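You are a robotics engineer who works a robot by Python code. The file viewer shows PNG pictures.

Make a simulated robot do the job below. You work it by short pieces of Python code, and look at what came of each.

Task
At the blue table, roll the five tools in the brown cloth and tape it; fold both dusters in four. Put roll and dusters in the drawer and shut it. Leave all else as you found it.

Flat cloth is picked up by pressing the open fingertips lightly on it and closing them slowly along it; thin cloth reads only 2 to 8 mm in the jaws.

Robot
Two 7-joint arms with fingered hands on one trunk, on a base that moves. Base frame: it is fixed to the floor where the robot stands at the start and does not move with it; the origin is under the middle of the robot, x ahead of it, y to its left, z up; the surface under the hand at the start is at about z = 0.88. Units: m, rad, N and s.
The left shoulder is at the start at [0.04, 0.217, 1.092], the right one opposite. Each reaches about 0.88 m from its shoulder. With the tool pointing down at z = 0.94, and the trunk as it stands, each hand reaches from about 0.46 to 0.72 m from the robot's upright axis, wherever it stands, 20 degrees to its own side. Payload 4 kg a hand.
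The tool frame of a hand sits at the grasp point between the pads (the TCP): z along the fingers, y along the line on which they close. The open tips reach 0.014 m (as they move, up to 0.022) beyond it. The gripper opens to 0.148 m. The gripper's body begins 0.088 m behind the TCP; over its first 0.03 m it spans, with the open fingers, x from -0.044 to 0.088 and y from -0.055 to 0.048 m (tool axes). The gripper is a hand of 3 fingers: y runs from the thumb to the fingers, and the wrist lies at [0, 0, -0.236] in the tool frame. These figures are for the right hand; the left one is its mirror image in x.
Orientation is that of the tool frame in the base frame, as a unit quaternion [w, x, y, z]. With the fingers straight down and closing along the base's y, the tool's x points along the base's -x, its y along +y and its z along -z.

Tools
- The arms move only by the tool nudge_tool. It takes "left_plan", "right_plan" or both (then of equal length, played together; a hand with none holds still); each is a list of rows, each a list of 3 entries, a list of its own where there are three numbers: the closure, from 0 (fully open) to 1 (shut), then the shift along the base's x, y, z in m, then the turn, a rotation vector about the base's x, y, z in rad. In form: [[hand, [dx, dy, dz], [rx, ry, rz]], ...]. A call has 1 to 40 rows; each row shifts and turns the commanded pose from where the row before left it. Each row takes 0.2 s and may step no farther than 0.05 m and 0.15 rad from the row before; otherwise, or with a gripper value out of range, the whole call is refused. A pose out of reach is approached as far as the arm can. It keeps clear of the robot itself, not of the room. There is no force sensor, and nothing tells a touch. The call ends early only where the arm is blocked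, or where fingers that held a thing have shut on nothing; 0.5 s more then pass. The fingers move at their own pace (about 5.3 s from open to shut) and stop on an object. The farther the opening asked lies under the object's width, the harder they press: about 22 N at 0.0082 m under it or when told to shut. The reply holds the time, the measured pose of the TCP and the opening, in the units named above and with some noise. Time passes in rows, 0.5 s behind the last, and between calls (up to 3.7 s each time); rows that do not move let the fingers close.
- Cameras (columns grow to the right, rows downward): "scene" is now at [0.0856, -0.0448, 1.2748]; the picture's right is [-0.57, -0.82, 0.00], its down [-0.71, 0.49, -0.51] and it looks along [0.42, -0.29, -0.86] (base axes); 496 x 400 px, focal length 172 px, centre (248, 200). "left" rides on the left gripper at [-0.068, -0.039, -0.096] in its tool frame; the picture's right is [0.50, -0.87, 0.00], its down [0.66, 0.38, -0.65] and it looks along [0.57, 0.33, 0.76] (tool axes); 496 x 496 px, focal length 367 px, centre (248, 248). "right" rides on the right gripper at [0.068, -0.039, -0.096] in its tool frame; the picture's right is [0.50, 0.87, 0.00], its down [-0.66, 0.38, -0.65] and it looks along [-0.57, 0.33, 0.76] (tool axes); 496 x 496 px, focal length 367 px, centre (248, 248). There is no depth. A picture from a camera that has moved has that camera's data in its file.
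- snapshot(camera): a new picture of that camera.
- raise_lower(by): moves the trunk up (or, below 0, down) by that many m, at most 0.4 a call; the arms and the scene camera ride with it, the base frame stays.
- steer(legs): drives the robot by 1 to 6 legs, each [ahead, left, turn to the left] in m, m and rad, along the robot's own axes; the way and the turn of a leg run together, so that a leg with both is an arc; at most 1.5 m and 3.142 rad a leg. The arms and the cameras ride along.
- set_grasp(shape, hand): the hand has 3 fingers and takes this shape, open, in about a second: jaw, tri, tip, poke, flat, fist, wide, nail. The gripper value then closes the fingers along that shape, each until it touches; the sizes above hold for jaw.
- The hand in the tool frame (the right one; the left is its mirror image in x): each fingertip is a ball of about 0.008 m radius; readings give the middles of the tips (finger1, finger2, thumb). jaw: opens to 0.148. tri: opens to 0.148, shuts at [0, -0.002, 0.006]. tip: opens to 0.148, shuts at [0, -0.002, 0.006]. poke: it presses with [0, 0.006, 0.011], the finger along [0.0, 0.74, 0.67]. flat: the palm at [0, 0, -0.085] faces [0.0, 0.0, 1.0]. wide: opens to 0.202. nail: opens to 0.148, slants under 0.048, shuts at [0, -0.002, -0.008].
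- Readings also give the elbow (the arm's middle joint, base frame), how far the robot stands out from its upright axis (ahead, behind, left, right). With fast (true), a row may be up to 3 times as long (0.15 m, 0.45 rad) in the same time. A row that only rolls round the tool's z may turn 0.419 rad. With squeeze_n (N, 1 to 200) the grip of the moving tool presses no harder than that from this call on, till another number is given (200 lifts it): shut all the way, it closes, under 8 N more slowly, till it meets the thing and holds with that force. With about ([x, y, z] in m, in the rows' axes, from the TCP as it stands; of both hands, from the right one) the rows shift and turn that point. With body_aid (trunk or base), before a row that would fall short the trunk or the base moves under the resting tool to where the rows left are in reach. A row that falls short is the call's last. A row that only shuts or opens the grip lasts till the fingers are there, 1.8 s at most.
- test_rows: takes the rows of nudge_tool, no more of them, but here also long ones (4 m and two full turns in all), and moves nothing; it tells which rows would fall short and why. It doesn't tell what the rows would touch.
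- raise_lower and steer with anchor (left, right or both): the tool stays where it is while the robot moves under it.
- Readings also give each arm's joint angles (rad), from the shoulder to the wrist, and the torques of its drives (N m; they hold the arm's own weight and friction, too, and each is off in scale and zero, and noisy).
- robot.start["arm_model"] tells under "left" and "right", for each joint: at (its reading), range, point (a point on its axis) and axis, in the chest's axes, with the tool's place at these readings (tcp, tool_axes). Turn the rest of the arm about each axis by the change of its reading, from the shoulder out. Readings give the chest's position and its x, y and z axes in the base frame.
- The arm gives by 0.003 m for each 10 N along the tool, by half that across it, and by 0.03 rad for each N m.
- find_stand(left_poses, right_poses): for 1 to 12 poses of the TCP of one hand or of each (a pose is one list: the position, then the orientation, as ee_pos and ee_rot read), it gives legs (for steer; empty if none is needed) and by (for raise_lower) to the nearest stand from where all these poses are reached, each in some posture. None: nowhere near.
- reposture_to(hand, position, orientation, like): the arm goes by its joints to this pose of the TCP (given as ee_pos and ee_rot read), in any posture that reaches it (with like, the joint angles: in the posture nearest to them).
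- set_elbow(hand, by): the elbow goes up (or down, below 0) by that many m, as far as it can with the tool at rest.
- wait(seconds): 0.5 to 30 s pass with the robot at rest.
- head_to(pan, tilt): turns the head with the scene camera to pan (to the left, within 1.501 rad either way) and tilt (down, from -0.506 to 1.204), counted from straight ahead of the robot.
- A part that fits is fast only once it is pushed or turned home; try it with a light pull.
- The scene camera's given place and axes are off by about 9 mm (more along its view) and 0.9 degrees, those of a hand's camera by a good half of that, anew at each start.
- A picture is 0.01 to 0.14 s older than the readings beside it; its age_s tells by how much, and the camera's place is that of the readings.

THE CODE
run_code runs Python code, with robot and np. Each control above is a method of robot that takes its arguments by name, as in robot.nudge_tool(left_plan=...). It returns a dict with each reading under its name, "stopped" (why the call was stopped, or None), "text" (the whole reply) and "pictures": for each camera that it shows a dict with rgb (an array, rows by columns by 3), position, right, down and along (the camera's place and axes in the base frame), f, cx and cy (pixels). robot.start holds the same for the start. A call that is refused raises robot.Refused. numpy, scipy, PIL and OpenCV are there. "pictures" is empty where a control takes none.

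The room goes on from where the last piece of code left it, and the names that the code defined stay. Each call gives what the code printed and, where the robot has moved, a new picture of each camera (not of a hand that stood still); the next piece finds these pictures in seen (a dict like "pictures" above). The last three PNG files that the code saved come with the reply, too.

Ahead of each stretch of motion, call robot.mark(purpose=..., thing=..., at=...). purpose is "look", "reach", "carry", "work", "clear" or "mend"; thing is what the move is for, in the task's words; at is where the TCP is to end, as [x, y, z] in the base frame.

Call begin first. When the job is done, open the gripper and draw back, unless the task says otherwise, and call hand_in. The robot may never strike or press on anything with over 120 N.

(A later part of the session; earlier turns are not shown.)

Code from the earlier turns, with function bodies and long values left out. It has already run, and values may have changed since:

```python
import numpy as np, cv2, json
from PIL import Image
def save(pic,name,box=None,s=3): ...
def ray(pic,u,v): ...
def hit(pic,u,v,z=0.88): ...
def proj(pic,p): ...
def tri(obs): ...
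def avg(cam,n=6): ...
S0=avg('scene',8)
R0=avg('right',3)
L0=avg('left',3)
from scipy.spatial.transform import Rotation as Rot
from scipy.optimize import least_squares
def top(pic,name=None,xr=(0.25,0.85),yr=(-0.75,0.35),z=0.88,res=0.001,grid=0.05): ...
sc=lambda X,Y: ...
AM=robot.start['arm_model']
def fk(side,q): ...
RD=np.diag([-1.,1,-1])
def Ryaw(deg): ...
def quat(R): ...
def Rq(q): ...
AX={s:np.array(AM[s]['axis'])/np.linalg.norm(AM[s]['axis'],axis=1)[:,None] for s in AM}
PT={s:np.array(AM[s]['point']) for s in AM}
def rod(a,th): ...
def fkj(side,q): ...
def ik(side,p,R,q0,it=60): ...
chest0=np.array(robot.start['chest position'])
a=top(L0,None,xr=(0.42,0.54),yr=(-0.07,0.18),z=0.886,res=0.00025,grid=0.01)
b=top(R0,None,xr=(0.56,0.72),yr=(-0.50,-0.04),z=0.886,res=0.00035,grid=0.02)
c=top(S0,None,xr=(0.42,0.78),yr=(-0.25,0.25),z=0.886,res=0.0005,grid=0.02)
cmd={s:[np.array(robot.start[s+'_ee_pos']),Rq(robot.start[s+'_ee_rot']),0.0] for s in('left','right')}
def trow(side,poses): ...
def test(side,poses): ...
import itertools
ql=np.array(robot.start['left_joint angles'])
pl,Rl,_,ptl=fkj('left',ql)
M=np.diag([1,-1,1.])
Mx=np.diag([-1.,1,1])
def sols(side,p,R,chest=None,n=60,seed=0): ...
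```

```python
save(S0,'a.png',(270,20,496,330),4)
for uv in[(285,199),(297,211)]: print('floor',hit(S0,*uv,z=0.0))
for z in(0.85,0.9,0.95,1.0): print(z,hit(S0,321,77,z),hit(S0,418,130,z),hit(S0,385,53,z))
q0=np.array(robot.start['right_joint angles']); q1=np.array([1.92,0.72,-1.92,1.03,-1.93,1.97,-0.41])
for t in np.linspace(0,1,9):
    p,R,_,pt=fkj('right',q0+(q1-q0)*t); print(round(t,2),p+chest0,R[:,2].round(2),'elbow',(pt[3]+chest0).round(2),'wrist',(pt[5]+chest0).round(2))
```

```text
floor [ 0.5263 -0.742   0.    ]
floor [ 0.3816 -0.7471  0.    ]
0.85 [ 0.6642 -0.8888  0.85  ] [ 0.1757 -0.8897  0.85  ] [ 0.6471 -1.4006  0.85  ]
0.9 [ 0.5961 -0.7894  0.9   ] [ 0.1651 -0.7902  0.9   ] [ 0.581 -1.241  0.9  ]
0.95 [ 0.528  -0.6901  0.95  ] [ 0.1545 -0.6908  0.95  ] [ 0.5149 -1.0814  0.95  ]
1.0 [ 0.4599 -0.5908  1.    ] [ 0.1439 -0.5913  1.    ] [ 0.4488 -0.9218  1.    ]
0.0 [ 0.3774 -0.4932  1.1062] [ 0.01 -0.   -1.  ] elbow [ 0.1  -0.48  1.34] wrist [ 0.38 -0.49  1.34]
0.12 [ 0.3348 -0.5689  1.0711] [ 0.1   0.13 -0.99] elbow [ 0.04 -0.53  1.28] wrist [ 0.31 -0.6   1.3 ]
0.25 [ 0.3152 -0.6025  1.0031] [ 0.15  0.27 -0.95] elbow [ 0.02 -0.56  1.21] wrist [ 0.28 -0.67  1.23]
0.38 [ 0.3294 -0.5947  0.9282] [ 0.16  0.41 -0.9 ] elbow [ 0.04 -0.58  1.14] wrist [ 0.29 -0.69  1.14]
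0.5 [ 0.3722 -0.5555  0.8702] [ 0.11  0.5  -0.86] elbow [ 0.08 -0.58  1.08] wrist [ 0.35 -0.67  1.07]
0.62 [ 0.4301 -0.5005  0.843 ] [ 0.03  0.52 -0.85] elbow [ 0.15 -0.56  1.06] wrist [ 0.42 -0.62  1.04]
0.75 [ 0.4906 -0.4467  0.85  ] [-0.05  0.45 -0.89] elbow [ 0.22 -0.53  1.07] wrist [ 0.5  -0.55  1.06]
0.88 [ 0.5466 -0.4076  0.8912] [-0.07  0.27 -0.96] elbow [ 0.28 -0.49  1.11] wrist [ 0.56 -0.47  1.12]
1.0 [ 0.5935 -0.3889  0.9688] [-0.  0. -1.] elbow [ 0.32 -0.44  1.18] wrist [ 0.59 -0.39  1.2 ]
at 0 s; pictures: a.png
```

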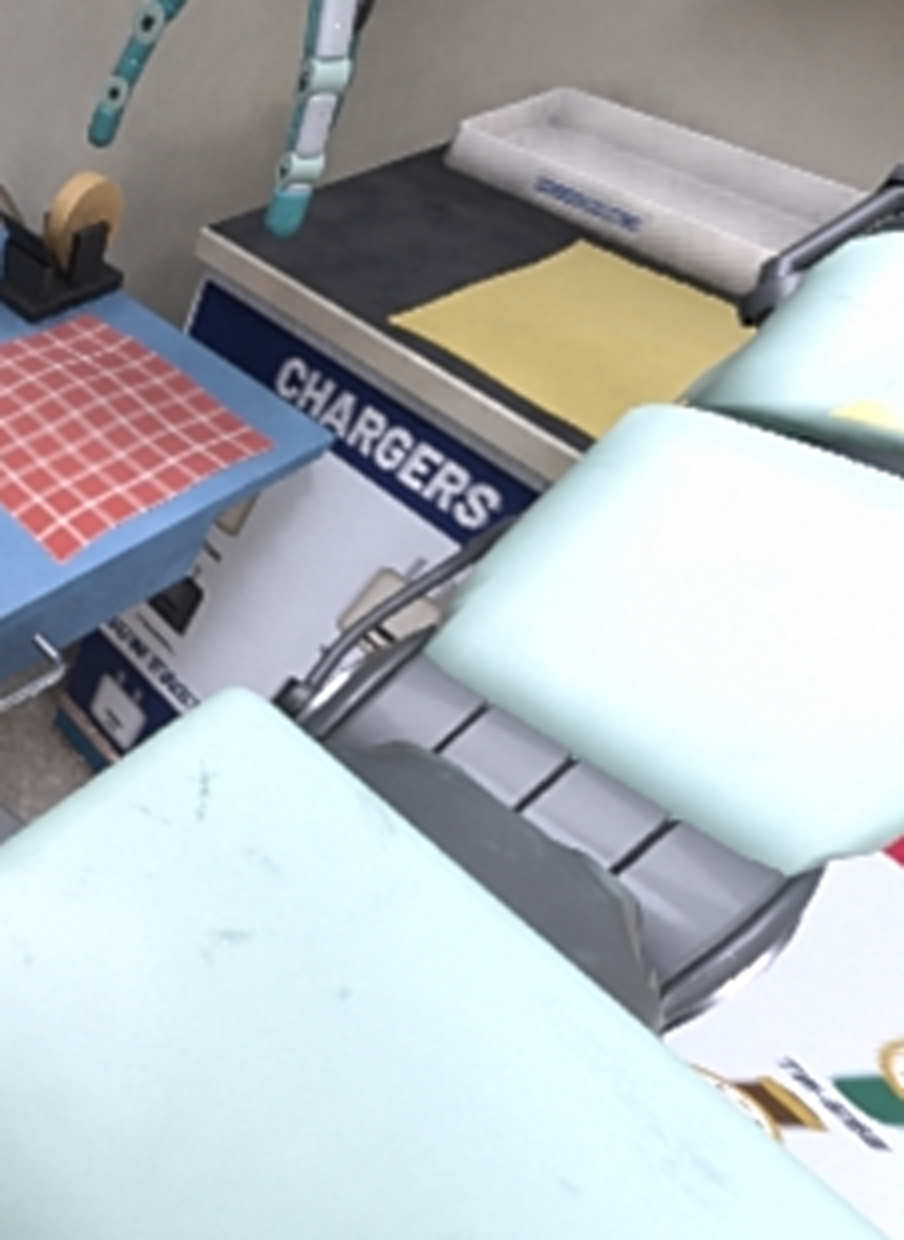

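```python
LOG=[]; FT=[]; last=dict(robot.start)
def upd(r,quiet=False):
    global last
    last=r; LOG.append(r)
    for s in('left','right'):
        if s+'_fingertips' in r: FT.append((s,r[s+'_shape'],cmd[s][2],r[s+'_opening'],np.array(r[s+'_fingertips'])))
    if not quiet:
        print('t=%.1f'%r['clock'],'stopped:',r['stopped'],'| base',r['robot x, y, heading'],'chest',r['chest position'])
        for s in('left','right'):
            p=np.array(r[s+'_ee_pos']);R=Rq(r[s+'_ee_rot'])
            print(' ',s,p,'err mm',((p-cmd[s][0])*1000).round(1),'rot',np.degrees(Rot.from_matrix(R@cmd[s][1].T).as_rotvec()).round(1),'open',r[s+'_opening'],'q',np.round(r[s+'_joint angles'],2))
            print('     tips',(np.array(r[s+'_fingertips'])@R.T+p).round(4).tolist(),'tau',r[s+'_joint torques'])
    return r
def sync(*sides):
    for s in (sides or('left','right')):
        cmd[s][0]=np.array(last[s+'_ee_pos']);cmd[s][1]=Rq(last[s+'_ee_rot'])
robot.mark(purpose='reach',thing='yellow screwdriver and blue tool',at=[0.594,-0.389,0.89])
upd(robot.set_grasp(shape='nail',hand='left'),True)
upd(robot.set_grasp(shape='nail',hand='right'),True)
tgt=np.array([0.52,-0.37,1.06])
q,e=ik('right',tgt-chest0,Ryaw(92),[1.92,0.72,-1.92,1.03,-1.93,1.97,-0.41]); print(q,e)
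try:
    r=robot.reposture_to(hand='right',position=tgt.tolist(),orientation=quat(Ryaw(92)),like=q.tolist())
    cmd['right'][0]=tgt;cmd['right'][1]=Ryaw(92); upd(r); print(r['text'])
except robot.Refused as ex: print('refused',ex)
```

```text
[ 2.1809  0.8312 -1.9563  1.3439 -1.9532  2.1674 -0.3256] 9.021762151681026e-06
t=8.2 stopped: None | base [-0.0004, -0.0008, 0.0] chest [0.0051, -0.0017, 1.0915]
  left [ 0.4513 -0.0322  0.9804] err mm [-0.1  0.1  0.2] rot [ 0.1  0.1 -0. ] open 0.148 q [ 1.95  0.15 -1.68  1.61 -1.77  1.82 -0.71]
     tips [[0.5224, 0.0089, 0.9741], [0.3806, 0.0091, 0.9744], [0.4511, -0.1141, 0.9741]] tau [22.02, 1.51, 4.82, -3.04, -0.08, -0.02, -0.08]
  right [ 0.5201 -0.3697  1.0597] err mm [ 0.1  0.3 -0.3] rot [0.1 0.1 0.1] open 0.148 q [ 2.19  0.84 -1.95  1.37 -1.96  2.18 -0.32]
     tips [[0.4812, -0.4423, 1.053], [0.4766, -0.3, 1.0541], [0.602, -0.3666, 1.054]] tau [16.45, -5.16, 7.02, -2.08, 0.04, 0.07, 0.04]
clock: 8.2
left_ee_pos: [0.4513, -0.0322, 0.9804]
left_ee_rot: [-0.002, 0.0, 1.0, 0.001]
left_opening: 0.148
left_shape: nail
left_fingertips: [[-0.0711, 0.0411, 0.0061], [0.0707, 0.0413, 0.0064], [0.0002, -0.0819, 0.0061]]
left_joint angles: [1.953, 0.148, -1.681, 1.614, -1.768, 1.822, -0.71]
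left_joint torques: [22.02, 1.51, 4.82, -3.04, -0.08, -0.02, -0.08]
left_elbow: [0.38, 0.241, 1.226]
right_ee_pos: [0.5201, -0.3697, 1.0597]
right_ee_rot: [0.0, 0.72, -0.694, -0.001]
right_opening: 0.148
right_shape: nail
right_fingertips: [[0.0711, 0.0415, 0.0067], [-0.0712, 0.0409, 0.0058], [-0.0001, -0.082, 0.0056]]
right_joint angles: [2.194, 0.84, -1.948, 1.368, -1.96, 2.178, -0.316]
right_joint torques: [16.45, -5.16, 7.02, -2.08, 0.04, 0.07, 0.04]
right_elbow: [0.261, -0.47, 1.238]
trunk travel left (down, up): [-0.262, 0.244]
robot x, y, heading: [-0.0004, -0.0008, 0.0]
stands out: [0.61, 0.28, 0.3, 0.55]
chest position: [0.0051, -0.0017, 1.0915]
chest axes: [[1.0, 0.0, -0.0047], [0.0, 1.0, 0.0016], [0.0047, -0.0016, 1.0]]
head pan, tilt: [-0.607, 1.035]
at 8 s; pictures: scene, right
```

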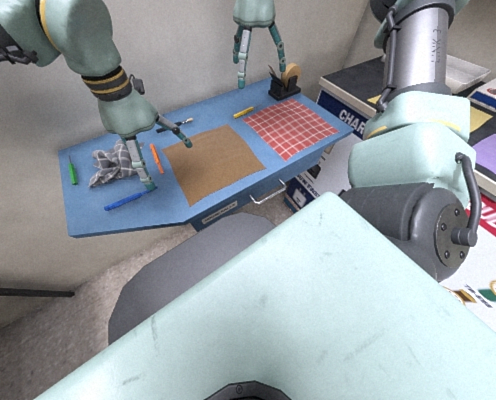

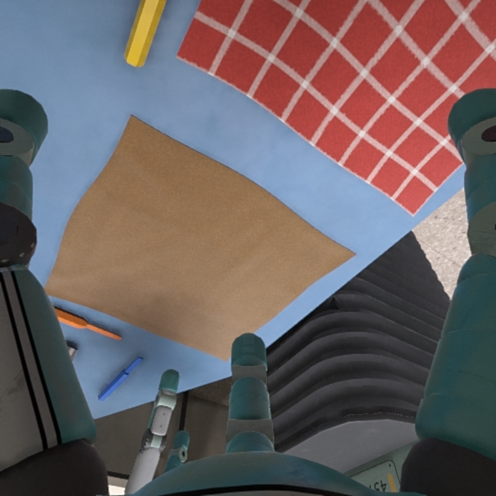

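```python
from scipy.spatial.transform import Slerp
from scipy.ndimage import gaussian_filter1d
def path(side,wps,n=None,v=0.035,w=0.12,start=None,smooth=0.012,ease=True):
    """wps: list of (pos,R,closure); returns absolute rows along a corner-rounded path"""
    p0,R0,c0=start if start is not None else cmd[side]
    Ps=[np.array(p0,float)];Rs=[R0];Cs=[c0]
    for p,R,c in wps:
        Ps.append(Ps[-1] if p is None else np.array(p,float));Rs.append(Rs[-1] if R is None else R);Cs.append(Cs[-1] if c is None else c)
    Ps=np.array(Ps); rot=Rot.from_matrix(np.array(Rs))
    d=np.linalg.norm(np.diff(Ps,axis=0),axis=1); a=(rot[1:]*rot[:-1].inv()).magnitude()
    L=np.maximum(np.maximum(d/v,a/w),1e-3); s=np.r_[0,np.cumsum(L)]
    if n is None: n=int(np.ceil(s[-1]*(1.25 if ease else 1)))+(1 if ease else 0)
    N=2000; ss=np.linspace(0,s[-1],N)
    PP=np.stack([np.interp(ss,s,Ps[:,k]) for k in range(3)],1)
    if len(wps)>1 and smooth>0:
        sg=smooth/v/s[-1]*N; m=min(int(4*sg)+1,N-1)
        ext=np.vstack([2*PP[0]-PP[m:0:-1],PP,2*PP[-1]-PP[-2:-m-2:-1]])
        PP=gaussian_filter1d(ext,sg,axis=0,mode='nearest')[m:m+N]; PP[0]=Ps[0];PP[-1]=Ps[-1]
    t=np.arange(1,n+1)/n
    if ease:
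        k=0.2; u=np.where(t<k,t*t/(2*k),np.where(t>1-k,(1-k)-(1-t)**2/(2*k),t-k/2))/(1-k)
    else: u=t
    u=np.clip(u,0,1); sl=Slerp(s,rot); out=[]
    for x in u:
        j=min(np.searchsorted(s,x*s[-1]-1e-9),len(s)-1); j=max(j,1)
        out.append((np.array([np.interp(x*s[-1],ss,PP[:,k]) for k in range(3)]),sl([min(x*s[-1],s[-1])])[0].as_matrix(),Cs[j]))
    return out
def hold(side,n,c=None,start=None):
    p,R,c0=start if start is not None else cmd[side]
    return [(np.array(p),R,c0 if c is None else c)]*n
def rel(side,rows):
    p,R,_=cmd[side]; o=[]
    for pp,RR,c in rows:
        o.append([float(c),(pp-p).tolist(),Rot.from_matrix(RR@R.T).as_rotvec().tolist()]); p,R=pp,RR
    return o
def pad(left,right):
    n=max(len(left or[]),len(right or[])); d={}
    for s,x in(('left',left),('right',right)):
        if x: d[s]=list(x)+[x[-1]]*(n-len(x))
    return n,d
def check(left=None,right=None):
    n,d=pad(left,right); st=int(np.ceil(n/40))
    idx=list(range(n-1,-1,-st))[::-1]
    return robot.test_rows(**{s+'_plan':rel(s,[x[i] for i in idx]) for s,x in d.items()})['text']
def play(left=None,right=None,quiet=False,**kw):
    n,d=pad(left,right)
    for i in range(0,n,40):
        args={s+'_plan':rel(s,x[i:i+40]) for s,x in d.items()}
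        r=robot.nudge_tool(**args,**kw)
        for s,x in d.items(): cmd[s]=list(x[min(i+39,n-1)])
        upd(r,quiet or i+40<n)
        if r['stopped']:
            print('STOPPED',r['stopped']); upd(r); sync(*d.keys()); break
    return r
def cl(o): return float(np.clip(1-o/0.148,0,1))
R1=avg('right',3)
print('brown far-right',tri([(R0,297,289),(R1,132,115)]))
print('red far-left',tri([(R0,266,269),(R1,177,57)]))
print('red near-left',tri([(R0,428,89),(R1,413,215)]))
Lr=path('left',[([0.458,0.09,0.965],Ryaw(80),cl(0.028)),([0.46,0.10,0.925],Ryaw(86.5),cl(0.028))],n=20)
Rr=path('right',[([0.588,-0.38,0.99],Ryaw(92),cl(0.028)),([0.594,-0.385,0.925],Ryaw(92),cl(0.028))],n=20)
print(check(Lr,Rr))
r=play(Lr,Rr)
```

```text
brown far-right (array([ 0.5807, -0.304 ,  0.8786]), [[2.9, 1.5], [1.0, -5.6]])
red far-left (array([ 0.5688, -0.3584,  0.8796]), [[2.7, 0.9], [0.8, -5.6]])
red near-left (array([ 0.3244, -0.35  ,  0.8759]), [[2.8, 1.1], [0.8, -2.5]])
every row is in reach
left fingertips at the last pose, as now bent (base frame): [[0.423, 0.174, 0.921], [0.414, 0.033, 0.921], [0.541, 0.096, 0.921]]
right fingertips at the last pose, as now bent (base frame): [[0.556, -0.457, 0.919], [0.551, -0.315, 0.919], [0.676, -0.382, 0.919]]
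t=13.3 stopped: None | base [-0.0004, -0.0008, 0.0] chest [0.0054, -0.0011, 1.0915]
  left [0.4591 0.1005 0.9275] err mm [-0.9  0.5  2.5] rot [ 0.3  0.2 -0.1] open 0.0284 q [ 1.82  0.5  -1.68  1.87 -1.94  1.85  0.7 ]
     tips [[0.4493, 0.1199, 0.9354], [0.4478, 0.0823, 0.9357], [0.4808, 0.0993, 0.9358]] tau [22.22, 0.23, 4.82, -1.19, 0.11, 0.1, -0.03]
  right [ 0.5942 -0.3844  0.9253] err mm [0.2 0.6 0.3] rot [0.1 0.1 0.1] open 0.0288 q [ 1.85  0.76 -1.88  1.12 -1.94  1.88 -0.3 ]
     tips [[0.5838, -0.4039, 0.9337], [0.5826, -0.3667, 0.9332], [0.6154, -0.3831, 0.933]] tau [19.27, -2.51, 6.86, -1.7, 0.09, 0.01, 0.02]
at 13 s; pictures: scene, right, left
```

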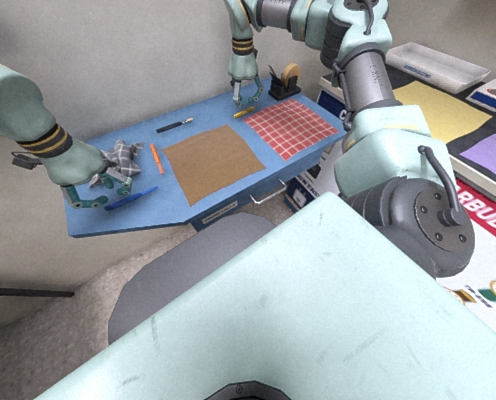

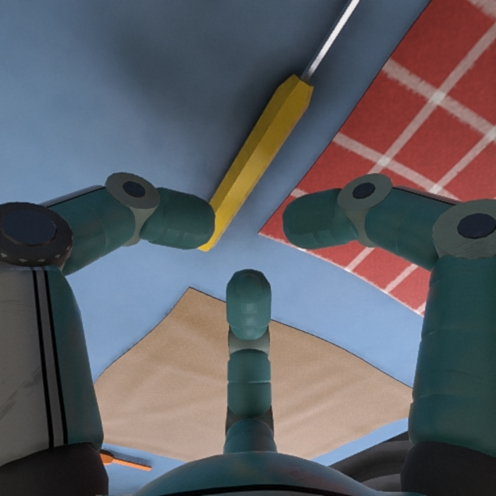

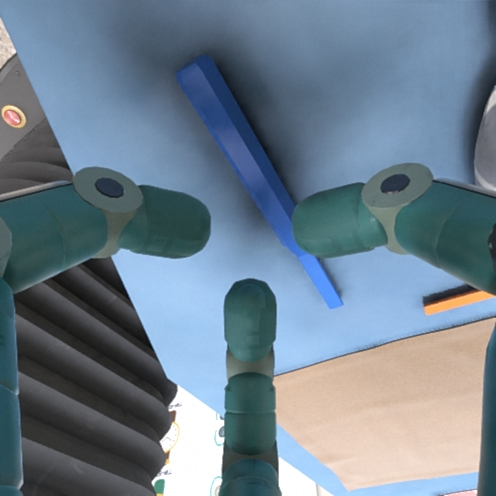

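```python
R2=avg('right',4); L1=avg('left',4); S1=avg('scene',6)
def hcat(ims): 
    h=max(i.shape[0] for i in ims); return np.hstack([np.pad(i,((0,h-i.shape[0]),(0,4),(0,0))) for i in ims])
def crop(pic,u,v,r=16,s=10,mark=True):
    u0,v0=int(round(u))-r,int(round(v))-r
    im=np.pad(pic['rgb'],((r*2,r*2),(r*2,r*2),(0,0)))[v0+2*r:v0+4*r,u0+2*r:u0+4*r]
    im=np.ascontiguousarray(cv2.resize(im,None,fx=s,fy=s,interpolation=cv2.INTER_CUBIC))
    if mark: cv2.drawMarker(im,(int((u-u0)*s),int((v-v0)*s)),(0,255,0),cv2.MARKER_CROSS,14,1)
    return im
OBS=[('right','R0','bFR',297,289.5),('right','R1','bFR',132,115),('right','R2','bFR',189,287.5),
('right','R0','rFL',266,269),('right','R1','rFL',177,57),('right','R2','rFL',258,233),
('right','R0','rNL',428.5,89),('right','R1','rNL',413,215.5),('right','R1','bNR',355.5,254.5),('right','R0','rFR',58,179),
('left','L0','bNL',335,250),('left','L1','bNL',344,488),('left','L0','blT',184,157),('left','L1','blT',338,307),('left','L0','orT',183,60),('left','L1','orT',426,310),
('scene','S1','bFR',227.5,124.2),('scene','S1','rFL',242.5,120),('scene','S1','rNL',285.8,160.8),('scene','S1','rFR',293,98.5),('scene','S1','bNR',265.5,168),('scene','S1','bNL',189.5,207),('scene','S1','bFL',161.5,150)]
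PICS=dict(R0=R0,R1=R1,R2=R2,L0=L0,L1=L1,S1=S1)
def sheet(obs,name,k=6,r=10,s=11):
    t=[]
    for o in obs:
        im=crop(PICS[o[1]],o[3],o[4],r,s); cv2.putText(im,o[1]+' '+o[2],(3,14),0,0.5,(255,255,0),1); t.append(im)
    rows=[hcat(t[i:i+k]) for i in range(0,len(t),k)]; w=max(x.shape[1] for x in rows)
    Image.fromarray(np.vstack([np.pad(x,((0,4),(0,w-x.shape[1]),(0,0))) for x in rows])).save(name)
sheet(OBS,'a.png')
def drawtips(pic,side,rd=None):
    rd=rd or last
    p=np.array(rd[side+'_ee_pos']);R=Rq(rd[side+'_ee_rot']); T=np.array(rd[side+'_fingertips'])@R.T+p
    im=np.ascontiguousarray(cv2.resize(pic['rgb'],None,fx=2,fy=2,interpolation=cv2.INTER_CUBIC))
    for t in T:
        uv=proj(pic,t)*2; d=(t-pic['position'])@pic['along']
        cv2.circle(im,(int(uv[0]),int(uv[1])),int(2*pic['f']*0.008/d),(255,0,0),1)
    return im
Image.fromarray(hcat([drawtips(L1,'left')[250:750,150:850],drawtips(R2,'right')[250:750,150:850]])).save('b.png')
```

```text
at 13 s; pictures: a.png, b.png
```

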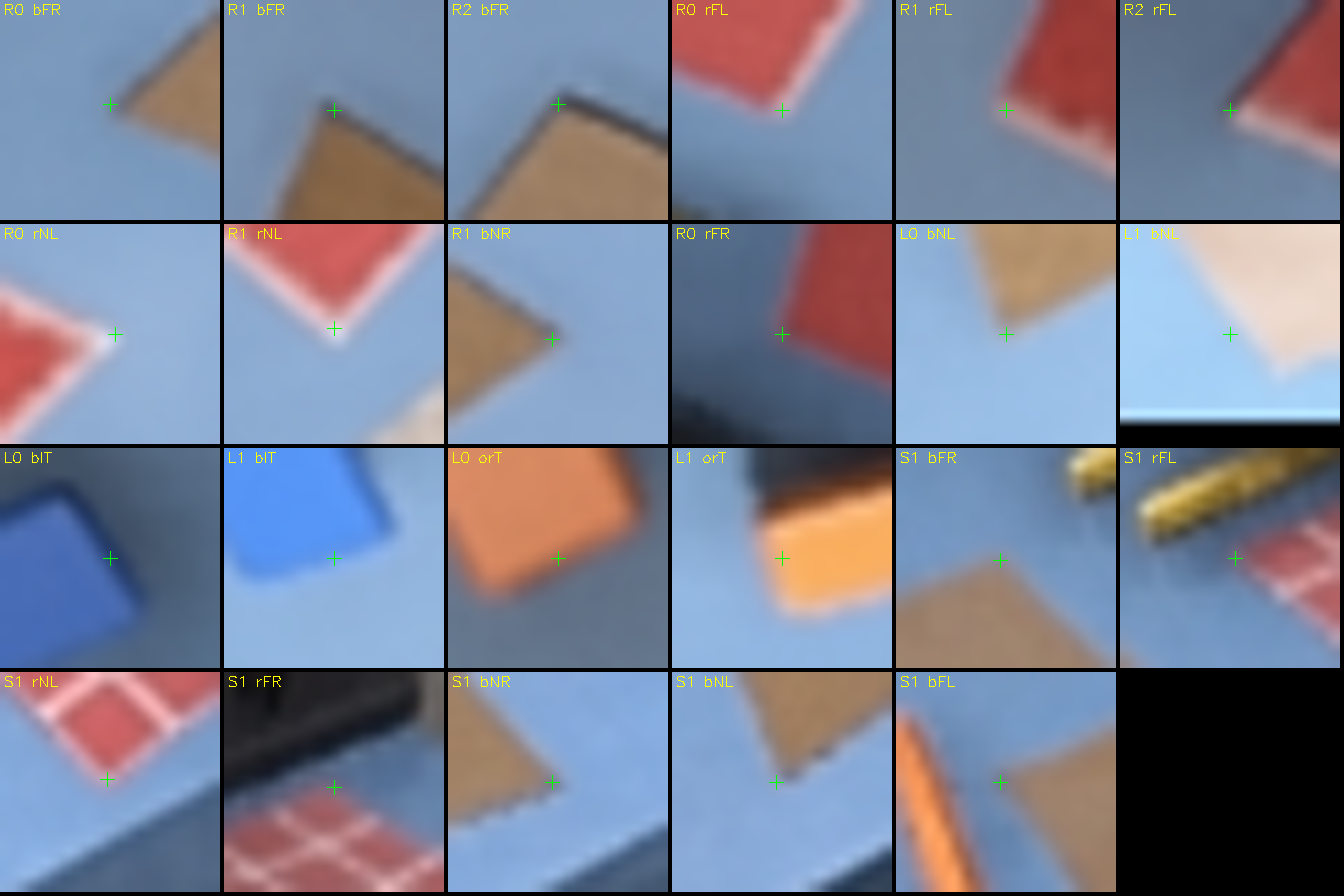

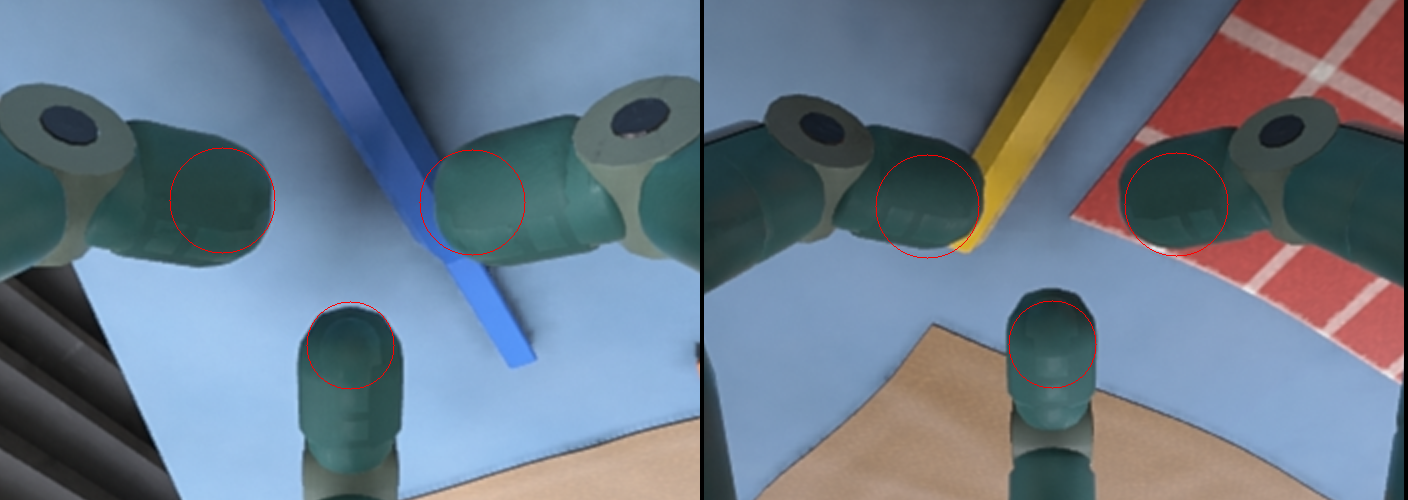

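```python
dd=[(0.3,0.6),(-0.6,-0.3),(0.6,-0.4),(0,0.9),(-0.8,0),(0,0.7),(0.8,0.6),(0.2,1.6),(0.8,0),(-0.3,0.5),(0.2,1.1),(4.4,4.0),(-1.5,-0.7),(-1.3,0.3),(0.5,-0.3),(-0.8,1.0),(0,-0.4),(-0.2,0),(0,0.8),(-0.8,-0.3),(1.1,0.2),(0.7,0.3),(0,-0.5)]
OBS=[(o[0],o[1],o[2],o[3]+d[0],o[4]+d[1]) for o,d in zip(OBS,dd)]
CAL={c:np.zeros(6) for c in('left','right','scene')}
def cal(pic,cam,x=None):
    x=CAL[cam] if x is None else x
    A=np.stack([pic['right'],pic['down'],pic['along']],1); u,_,vt=np.linalg.svd(A);A=u@vt
    B=A@Rot.from_rotvec(x[3:]).as_matrix()
    q=dict(pic); q['position']=np.array(pic['position'])+A@x[:3]; q['right'],q['down'],q['along']=B.T; return q
def tipsW(side,rd=None):
    rd=rd or last; return np.array(rd[side+'_fingertips'])@Rq(rd[side+'_ee_rot']).T+np.array(rd[side+'_ee_pos'])
FIX=[]
for side,nm,offs in(('left','L1',[(-0.5,2.5),(6,2),(0.3,2.5)]),('right','R2',[(1.5,-5),(-2.5,-3.5),(-0.3,-4.5)])):
    T=tipsW(side); uv=proj(PICS[nm],T); order=[np.argmin(uv[:,0]),np.argmax(uv[:,0]),np.argmax(uv[:,1])]
    for i,o in zip(order,offs): FIX.append((side,nm,T[i],uv[i]+o))
H={'blT':0.008,'orT':0.008}
def BA(verbose=True):
    names=sorted({o[2] for o in OBS}); cams=['left','right','scene']
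    x0=np.zeros(19+3*len(names)); x0[18]=0.88
    for i,nm in enumerate(names):
        o=[o for o in OBS if o[2]==nm][0]; x0[19+3*i:22+3*i]=hit(PICS[o[1]],o[3],o[4],0.881)
    def res(x):
        C={c:x[6*i:6*i+6] for i,c in enumerate(cams)}; r=[]; cache={}
        for c,pn,nm,u,v in OBS:
            if pn not in cache: cache[pn]=cal(PICS[pn],c,C[c])
            i=names.index(nm); r+=list((proj(cache[pn],x[19+3*i:22+3*i])-[u,v])/(0.6 if c=='scene' else 1.0))
        for c,pn,T,uv in FIX: r+=list((proj(cal(PICS[pn],c,C[c]),T)-uv)/2.0)
        for c in cams:
            k=1 if c=='scene' else 0.55; r+=list(C[c]/(k*np.array([.005,.005,.008,.01,.01,.01])))
        for i,nm in enumerate(names):
            if H.get(nm,0) is not None: r.append((x[21+3*i]-x[18]-H.get(nm,0.001))/(0.003 if nm in H else 0.0005))
        return np.array(r)
    s=least_squares(res,x0,x_scale=0.003); x=s.x; sd=np.sqrt(np.diag(np.linalg.inv(s.jac.T@s.jac)))
    for i,c in enumerate(cams): CAL[c]=x[6*i:6*i+6]; print(c,(x[6*i:6*i+3]*1000).round(1),np.degrees(x[6*i+3:6*i+6]).round(2))
    print('table z',x[18].round(4),'+-',sd[18].round(4),'rms',np.sqrt(np.mean(s.fun**2)).round(2))
    F={nm:x[19+3*i:22+3*i] for i,nm in enumerate(names)}
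    if verbose: print(F); print(s.fun[:2*len(OBS)].reshape(-1,2).round(1).tolist())
    return x[18],F
ZT,F=BA()
a=top(cal(L1,'left'),None,xr=(0.43,0.49),yr=(-0.01,0.17),z=ZT+0.012,res=0.0002,grid=0.01)
b=top(cal(R2,'right'),None,xr=(0.565,0.625),yr=(-0.50,-0.32),z=ZT+0.012,res=0.0002,grid=0.01)
a0=top(cal(L0,'left'),None,xr=(0.43,0.49),yr=(-0.01,0.17),z=ZT+0.012,res=0.0002,grid=0.01)
b0=top(cal(R0,'right'),None,xr=(0.565,0.625),yr=(-0.50,-0.32),z=ZT+0.012,res=0.0002,grid=0.01)
def vcat(ims):
    w=max(x.shape[1] for x in ims); return np.vstack([np.pad(x,((0,4),(0,w-x.shape[1]),(0,0))) for x in ims])
Image.fromarray(vcat([a,a0,b,b0])).save('a.png')
```

```text
left [ 0.3  2.2 23.7] [ 3.06 -0.84  2.15]
right [  7.7   0.  -52.8] [-3.19 -2.39  2.36]
scene [-11.5 -36.4 -34.1] [ 0.43 -0.58  6.35]
table z 0.9246 +- 0.0009 rms 6.28
{'bFL': array([ 0.6552, -0.0845,  0.9256]), 'bFR': array([ 0.5959, -0.3207,  0.9245]), 'bNL': array([ 0.4044, -0.0472,  0.9333]), 'bNR': array([ 0.3461, -0.2866,  0.9259]), 'blT': array([0.4507, 0.0087, 0.8765]), 'orT': array([ 0.4873, -0.0214,  0.8763]), 'rFL': array([ 0.5809, -0.3757,  0.9237]), 'rFR': array([ 0.55  , -0.6234,  0.9254]), 'rNL': array([ 0.3223, -0.3517,  0.9239])}
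[[-4.4, 1.6], [-2.8, -2.0], [2.7, 4.6], [-4.2, 2.2], [-3.1, -3.4], [3.2, 6.0], [0.9, 7.8], [6.2, 1.5], [-0.7, -0.8], [0.5, 0.5], [1.3, -14.0], [-16.2, -4.6], [-0.0, 4.6], [4.2, 0.6], [0.9, 4.2], [5.3, 0.3], [-0.8, 4.1], [-1.8, 2.6], [4.0, 1.8], [1.9, -1.5], [1.0, 1.5], [-4.8, -9.1], [-0.0, -0.0]]
at 13 s; pictures: a.png
```

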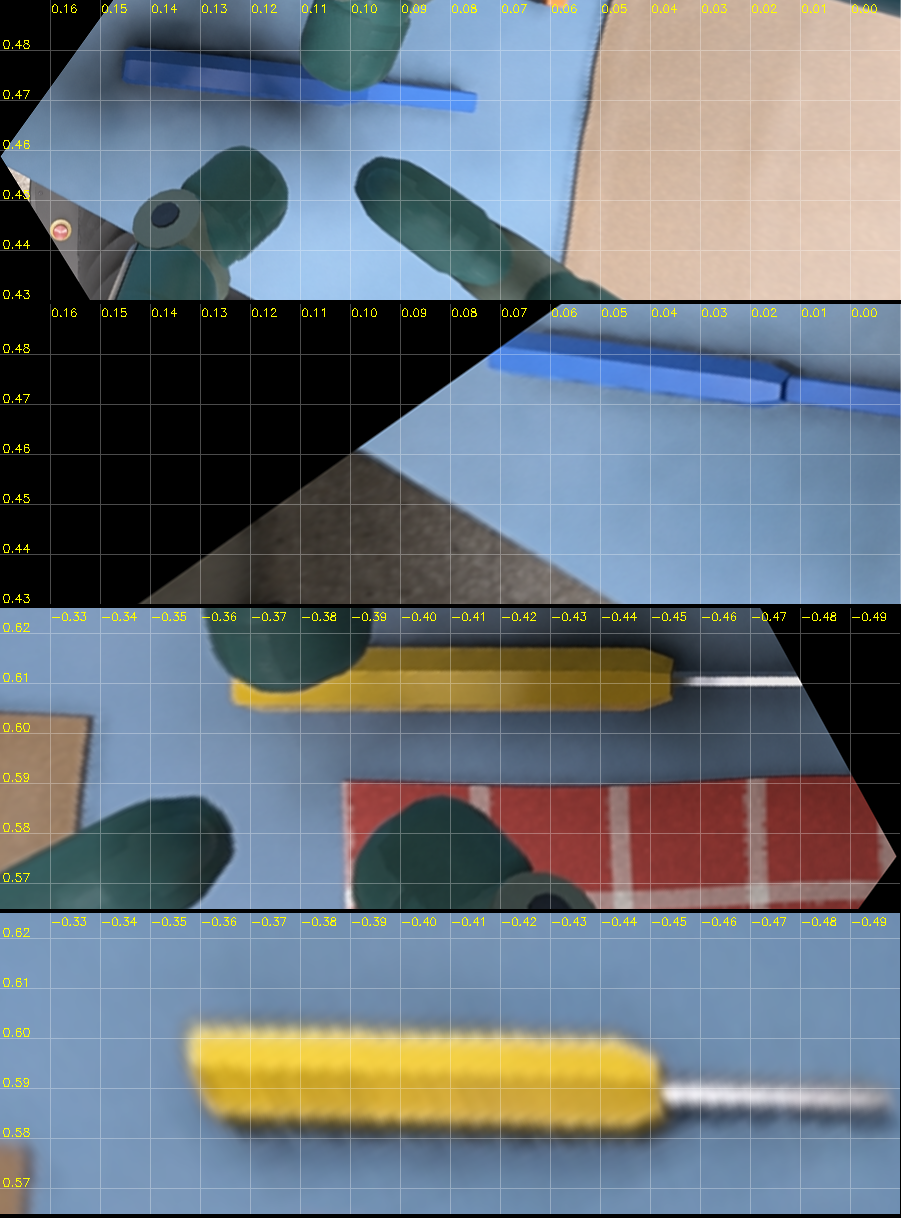

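```python
OBS=[(o[0],o[1],'bNR',o[3],o[4]) if (o[1],o[2])==('L1','bNL') else o for o in OBS]
ZT,F=BA()
a=top(cal(L1,'left'),None,xr=(0.43,0.49),yr=(-0.01,0.17),z=ZT+0.012,res=0.0002,grid=0.01)
b=top(cal(R2,'right'),None,xr=(0.565,0.625),yr=(-0.50,-0.32),z=ZT+0.012,res=0.0002,grid=0.01)
a0=top(cal(L0,'left'),None,xr=(0.43,0.49),yr=(-0.01,0.17),z=ZT+0.012,res=0.0002,grid=0.01)
b0=top(cal(R0,'right'),None,xr=(0.565,0.625),yr=(-0.50,-0.32),z=ZT+0.012,res=0.0002,grid=0.01)
Image.fromarray(vcat([a,a0,b,b0])).save('a.png')
top(cal(S1,'scene'),'b.png',xr=(0.28,0.80),yr=(-0.7,0.28),z=ZT+0.001,res=0.0007)
```

```text
left [-0.2  0.5  5.7] [ 0.71 -0.18 -0.1 ]
right [-0.6  1.8 -7.7] [ 0.11  0.44 -0.04]
scene [ 0.9  2.  -6.9] [-0.03  0.02  0.28]
table z 0.8794 +- 0.0011 rms 0.58
{'bFL': array([ 0.5924, -0.0553,  0.8804]), 'bFR': array([ 0.5815, -0.3018,  0.8801]), 'bNL': array([ 0.3429, -0.0383,  0.8804]), 'bNR': array([ 0.3328, -0.2868,  0.8807]), 'blT': array([0.4544, 0.008 , 0.8866]), 'orT': array([ 0.4934, -0.0214,  0.8865]), 'rFL': array([ 0.5697, -0.3572,  0.8802]), 'rFR': array([ 0.567 , -0.605 ,  0.8804]), 'rNL': array([ 0.3195, -0.3507,  0.8804])}
[[0.5, 0.9], [0.0, -0.8], [0.2, 0.7], [0.5, 0.2], [-0.2, -0.6], [0.3, 0.4], [0.1, 0.0], [0.1, -0.2], [-0.1, -0.5], [-0.1, 0.1], [0.1, -0.2], [-0.4, -1.0], [0.2, 0.3], [0.3, -0.2], [-0.1, -0.1], [-0.1, 0.1], [0.4, -0.4], [-0.3, -0.4], [-0.2, 0.2], [0.0, 0.3], [0.4, -0.1], [-0.2, 0.4], [-0.0, 0.0]]
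at 13 s; pictures: a.png, b.png
```

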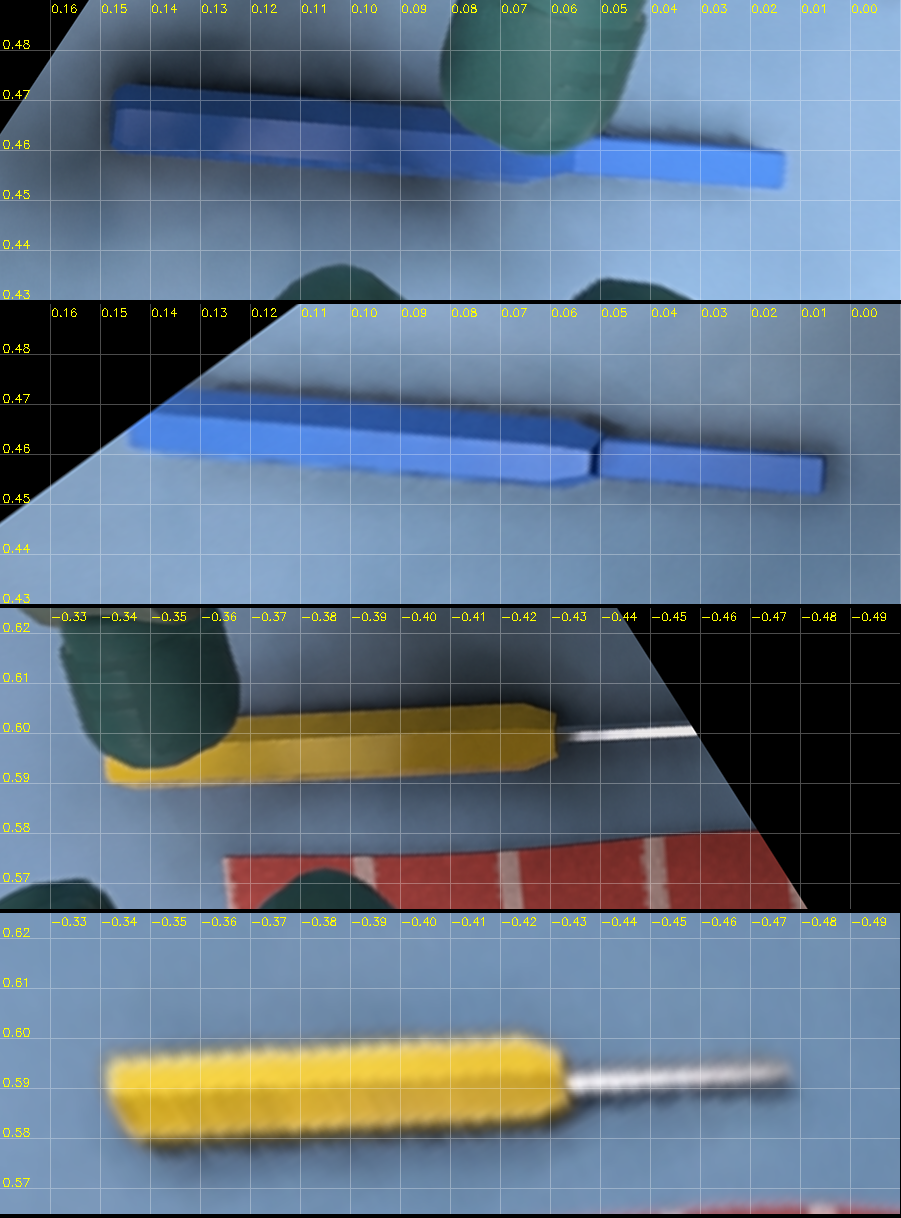

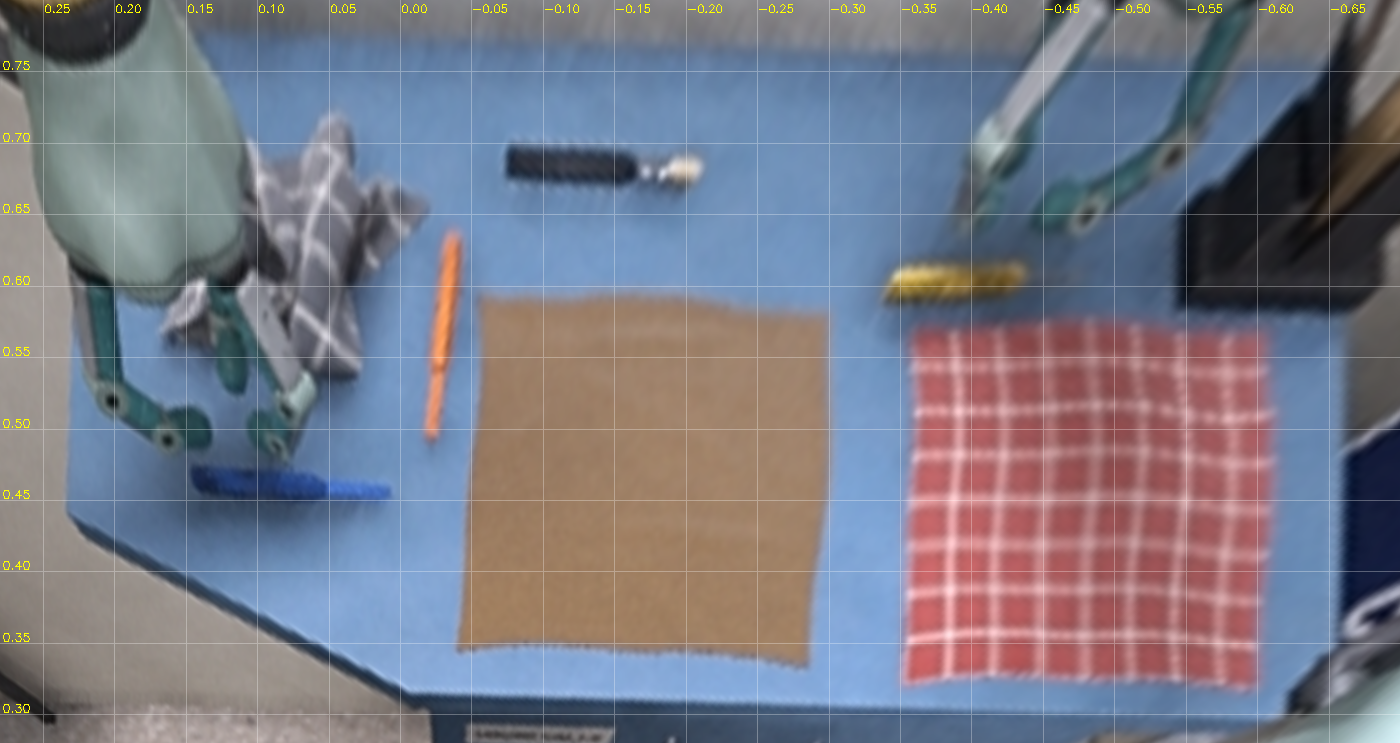

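```python
OP=cl(0.039)
def gpose(x,y,yaw,z,off=0.006):
    R=Ryaw(yaw); return np.array([x,y,z])+off*R[:,1],R
pL,RL=gpose(0.461,0.10,86.5,0.881,0.0065); pR,RR=gpose(0.5945,-0.385,92,0.881,0.0055)
robot.mark(purpose='reach',thing='blue tool and yellow screwdriver',at=pL.tolist())
Lr=path('left',[(pL+[0,0,0.025],RL,OP),(pL,RL,OP)],n=8,smooth=0.004)
Rr=path('right',[(pR+[0,0,0.025],RR,OP),(pR,RR,OP)],n=8,smooth=0.004)
r=play(Lr,Rr)
```

```text
t=15.2 stopped: None | base [-0.0004, -0.0008, 0.0] chest [0.0054, -0.001, 1.0915]
  left [0.4536 0.1012 0.8829] err mm [-0.9  0.8  1.9] rot [ 0.3  0.2 -0.1] open 0.0378 q [ 1.74  0.51 -1.7   1.91 -2.01  1.78  0.77]
     tips [[0.4413, 0.1266, 0.8908], [0.438, 0.0783, 0.8904], [0.4811, 0.0988, 0.891]] tau [20.94, -0.5, 4.88, -1.59, -0.02, -0.06, 0.0]
  right [ 0.5889 -0.3848  0.881 ] err mm [-0.1  0.4  0. ] rot [0.2 0.  0.1] open 0.0382 q [ 1.77  0.79 -1.86  1.18 -1.94  1.79 -0.23]
     tips [[0.5754, -0.4089, 0.8895], [0.5739, -0.3615, 0.8894], [0.616, -0.3835, 0.8891]] tau [18.48, -1.26, 7.24, -0.94, -0.03, -0.05, 0.06]
at 15 s; pictures: scene, right, left
```

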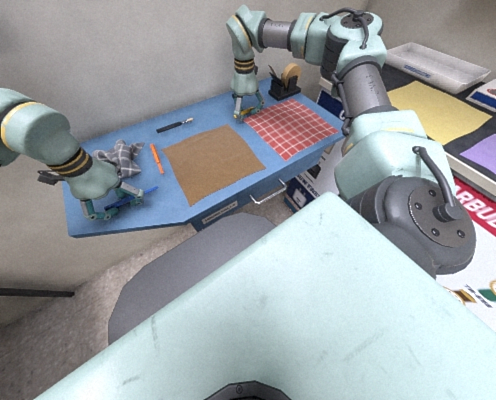

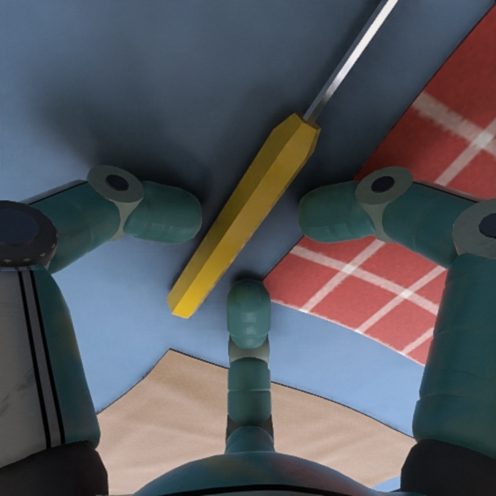

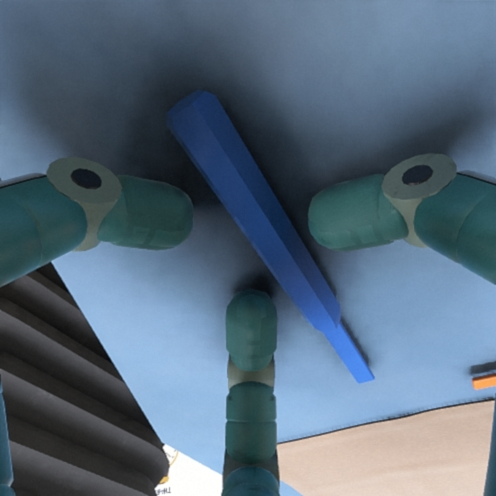

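```python
cmd['left'][0]=cmd['left'][0]+[-0.0009,0.0007,0.0021]
cmd['left'][1]=Rot.from_rotvec(np.radians([0.25,0.15,-0.05])).as_matrix()@cmd['left'][1]
Lr=[(pL+[0,0,-0.0005],RL,OP)]+hold('left',5,1.0,(pL+[0,0,-0.0005],RL,1))
Rr=[(pR,RR,OP)]+hold('right',5,1.0)
Lr=Lr[:2]; Rr=Rr[:2]
r=play(Lr,Rr,squeeze_n=8)
```

```text
t=17.3 stopped: None | base [-0.0004, -0.0008, 0.0] chest [0.005, -0.001, 1.0915]
  left [0.4546 0.1004 0.8813] err mm [0.1 0.  0.8] rot [-0.  -0.2 -0.1] open 0.0104 q [ 1.73  0.51 -1.7   1.92 -2.01  1.78  0.78]
     tips [[0.4497, 0.1065, 0.8899], [0.4492, 0.0954, 0.8891], [0.4747, 0.0987, 0.8892]] tau [20.74, -0.95, 4.06, -1.38, 0.04, 0.14, 0.0]
  right [ 0.5888 -0.3848  0.8817] err mm [-0.2  0.4  0.7] rot [0.2 0.  0.1] open 0.0104 q [ 1.77  0.79 -1.86  1.18 -1.94  1.79 -0.23]
     tips [[0.5837, -0.3922, 0.8906], [0.5838, -0.3792, 0.8893], [0.6085, -0.3843, 0.8892]] tau [17.73, -1.79, 6.43, -1.31, 0.09, 0.05, 0.02]
at 17 s; pictures: scene, right, left
```

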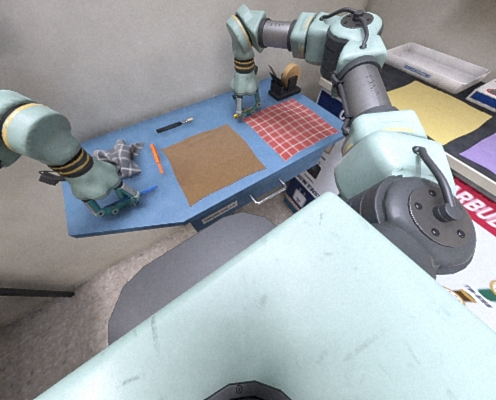

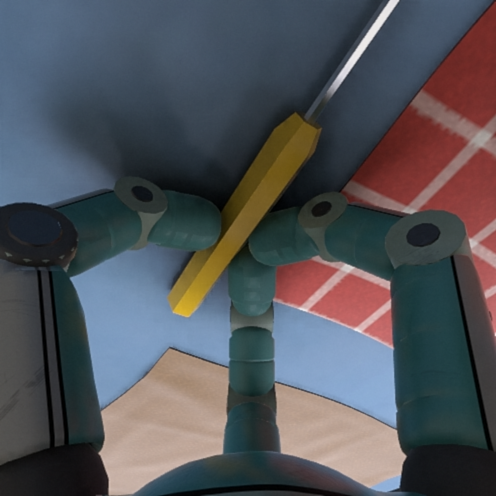

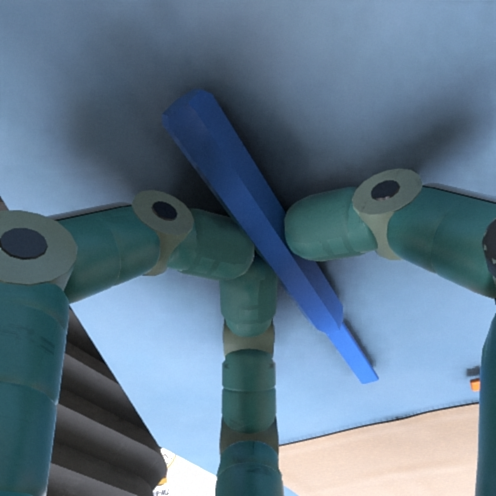

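```python
XC,YC=0.485,-0.152
p,R=gpose(XC,YC,87,0.8848,0.0075)
robot.mark(purpose='carry',thing='blue tool',at=p.tolist())
pl=cmd['left'][0]; pr=cmd['right'][0]
Lr=path('left',[(pl+[0,0,0.016],None,1)],n=2,ease=False)
Lr+=path('left',[(pl+[0.003,-0.02,0.05],None,1),(p+[0,0.02,0.045],R,1),(p+[0,0,0.012],R,1)],start=Lr[-1],v=0.04)
Lr+=path('left',[(p,R,1)],start=Lr[-1],n=2,ease=False)
Rr=path('right',[(pr+[0,0,0.016],None,1)],n=2,ease=False)
Rr+=path('right',[(pr+[-0.01,0,0.05],None,1),([0.53,-0.385,0.945],Ryaw(87),1)],start=Rr[-1],n=len(Lr)-2)
print(len(Lr),check(Lr,Rr))
r=play(Lr,Rr)
```

```text
15 every row is in reach
left fingertips at the last pose, as now bent (base frame): [[0.473, -0.145, 0.893], [0.473, -0.157, 0.892], [0.498, -0.152, 0.892]]
right fingertips at the last pose, as now bent (base frame): [[0.524, -0.392, 0.954], [0.525, -0.379, 0.953], [0.55, -0.386, 0.953]]
t=20.8 stopped: None | base [-0.0004, -0.0008, 0.0] chest [0.0053, -0.0026, 1.0915]
  left [ 0.4782 -0.1513  0.8847] err mm [ 0.7  0.3 -0.1] rot [-0.1 -0.4 -0.1] open 0.0094 q [ 1.7  -0.19 -1.66  1.21 -1.99  1.82  0.76]
     tips [[0.4733, -0.1452, 0.8933], [0.4728, -0.1563, 0.8925], [0.498, -0.1525, 0.8917]] tau [22.31, 0.9, 3.97, -1.92, -0.01, -0.11, 0.06]
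  right [ 0.53   -0.3851  0.9449] err mm [ 0.  -0.1 -0.1] rot [-0.1  0.1  0.2] open 0.0104 q [ 1.95  0.93 -1.88  1.47 -1.99  1.94 -0.07]
     tips [[0.5248, -0.3912, 0.9537], [0.5255, -0.3792, 0.9533], [0.5497, -0.3862, 0.9524]] tau [16.65, -3.72, 7.52, -1.91, 0.12, 0.06, -0.02]
at 21 s; pictures: scene, right, left
```

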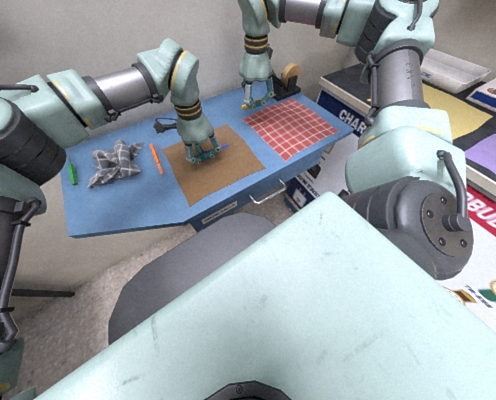

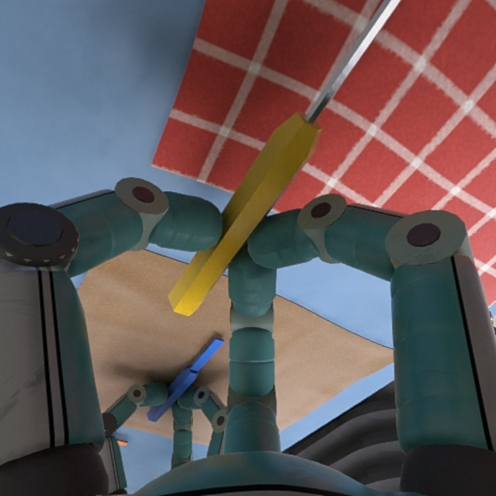

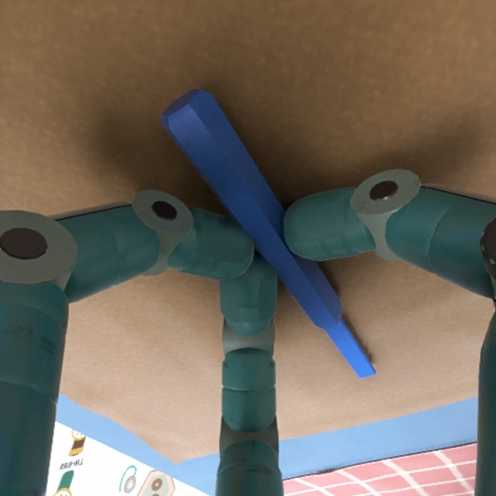

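```python
robot.mark(purpose='clear',thing='blue tool',at=(cmd['left'][0]+[0,0,0.04]).tolist())
play(hold('left',1,OP),quiet=True)
pl=cmd['left'][0]
g,Rg=gpose(0.64,0.19,180,0.925,0.0065)
p,R=gpose(XC+0.0148,YC-0.001,87,0.8945,0.0075)
robot.mark(purpose='carry',thing='yellow screwdriver',at=p.tolist())
Lr=path('left',[(pl+[0,0,0.05],None,OP),([0.53,0.02,0.975],Ryaw(125),OP),(g+[-0.01,-0.01,0.045],Ryaw(178),OP),(g,Rg,OP)],n=18)
Rr=hold('right',6)+path('right',[(p+[0.003,-0.03,0.04],R,1),(p,R,1)],n=12)
print(check(Lr,Rr))
r=play(Lr,Rr)
```

```text
every row is in reach
left fingertips at the last pose, as now bent (base frame): [[0.616, 0.169, 0.933], [0.663, 0.169, 0.933], [0.64, 0.211, 0.933]]
right fingertips at the last pose, as now bent (base frame): [[0.487, -0.158, 0.903], [0.487, -0.146, 0.903], [0.512, -0.154, 0.902]]
t=26.3 stopped: None | base [-0.0004, -0.0008, 0.0] chest [0.0058, -0.0002, 1.0915]
  left [0.6405 0.1837 0.925 ] err mm [0.5 0.2 0. ] rot [-0.  -0.1  0.2] open 0.0378 q [ 1.74  0.36 -1.7   0.96 -2.04  1.95  1.54]
     tips [[0.6173, 0.1687, 0.9333], [0.6648, 0.1702, 0.9328], [0.6403, 0.2118, 0.9328]] tau [26.37, -0.69, 3.35, -2.08, -0.01, -0.07, 0.01]
  right [ 0.4927 -0.1526  0.8942] err mm [ 0.4  0.  -0.3] rot [ 0.1 -0.1  0.1] open 0.0104 q [ 1.74  0.6  -1.69  1.8  -2.02  1.83  0.66]
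     tips [[0.4875, -0.1588, 0.903], [0.4882, -0.1467, 0.9026], [0.5124, -0.1538, 0.9017]] tau [17.79, 0.04, 7.64, -1.26, 0.05, -0.04, -0.02]
at 26 s; pictures: scene, right, left
```

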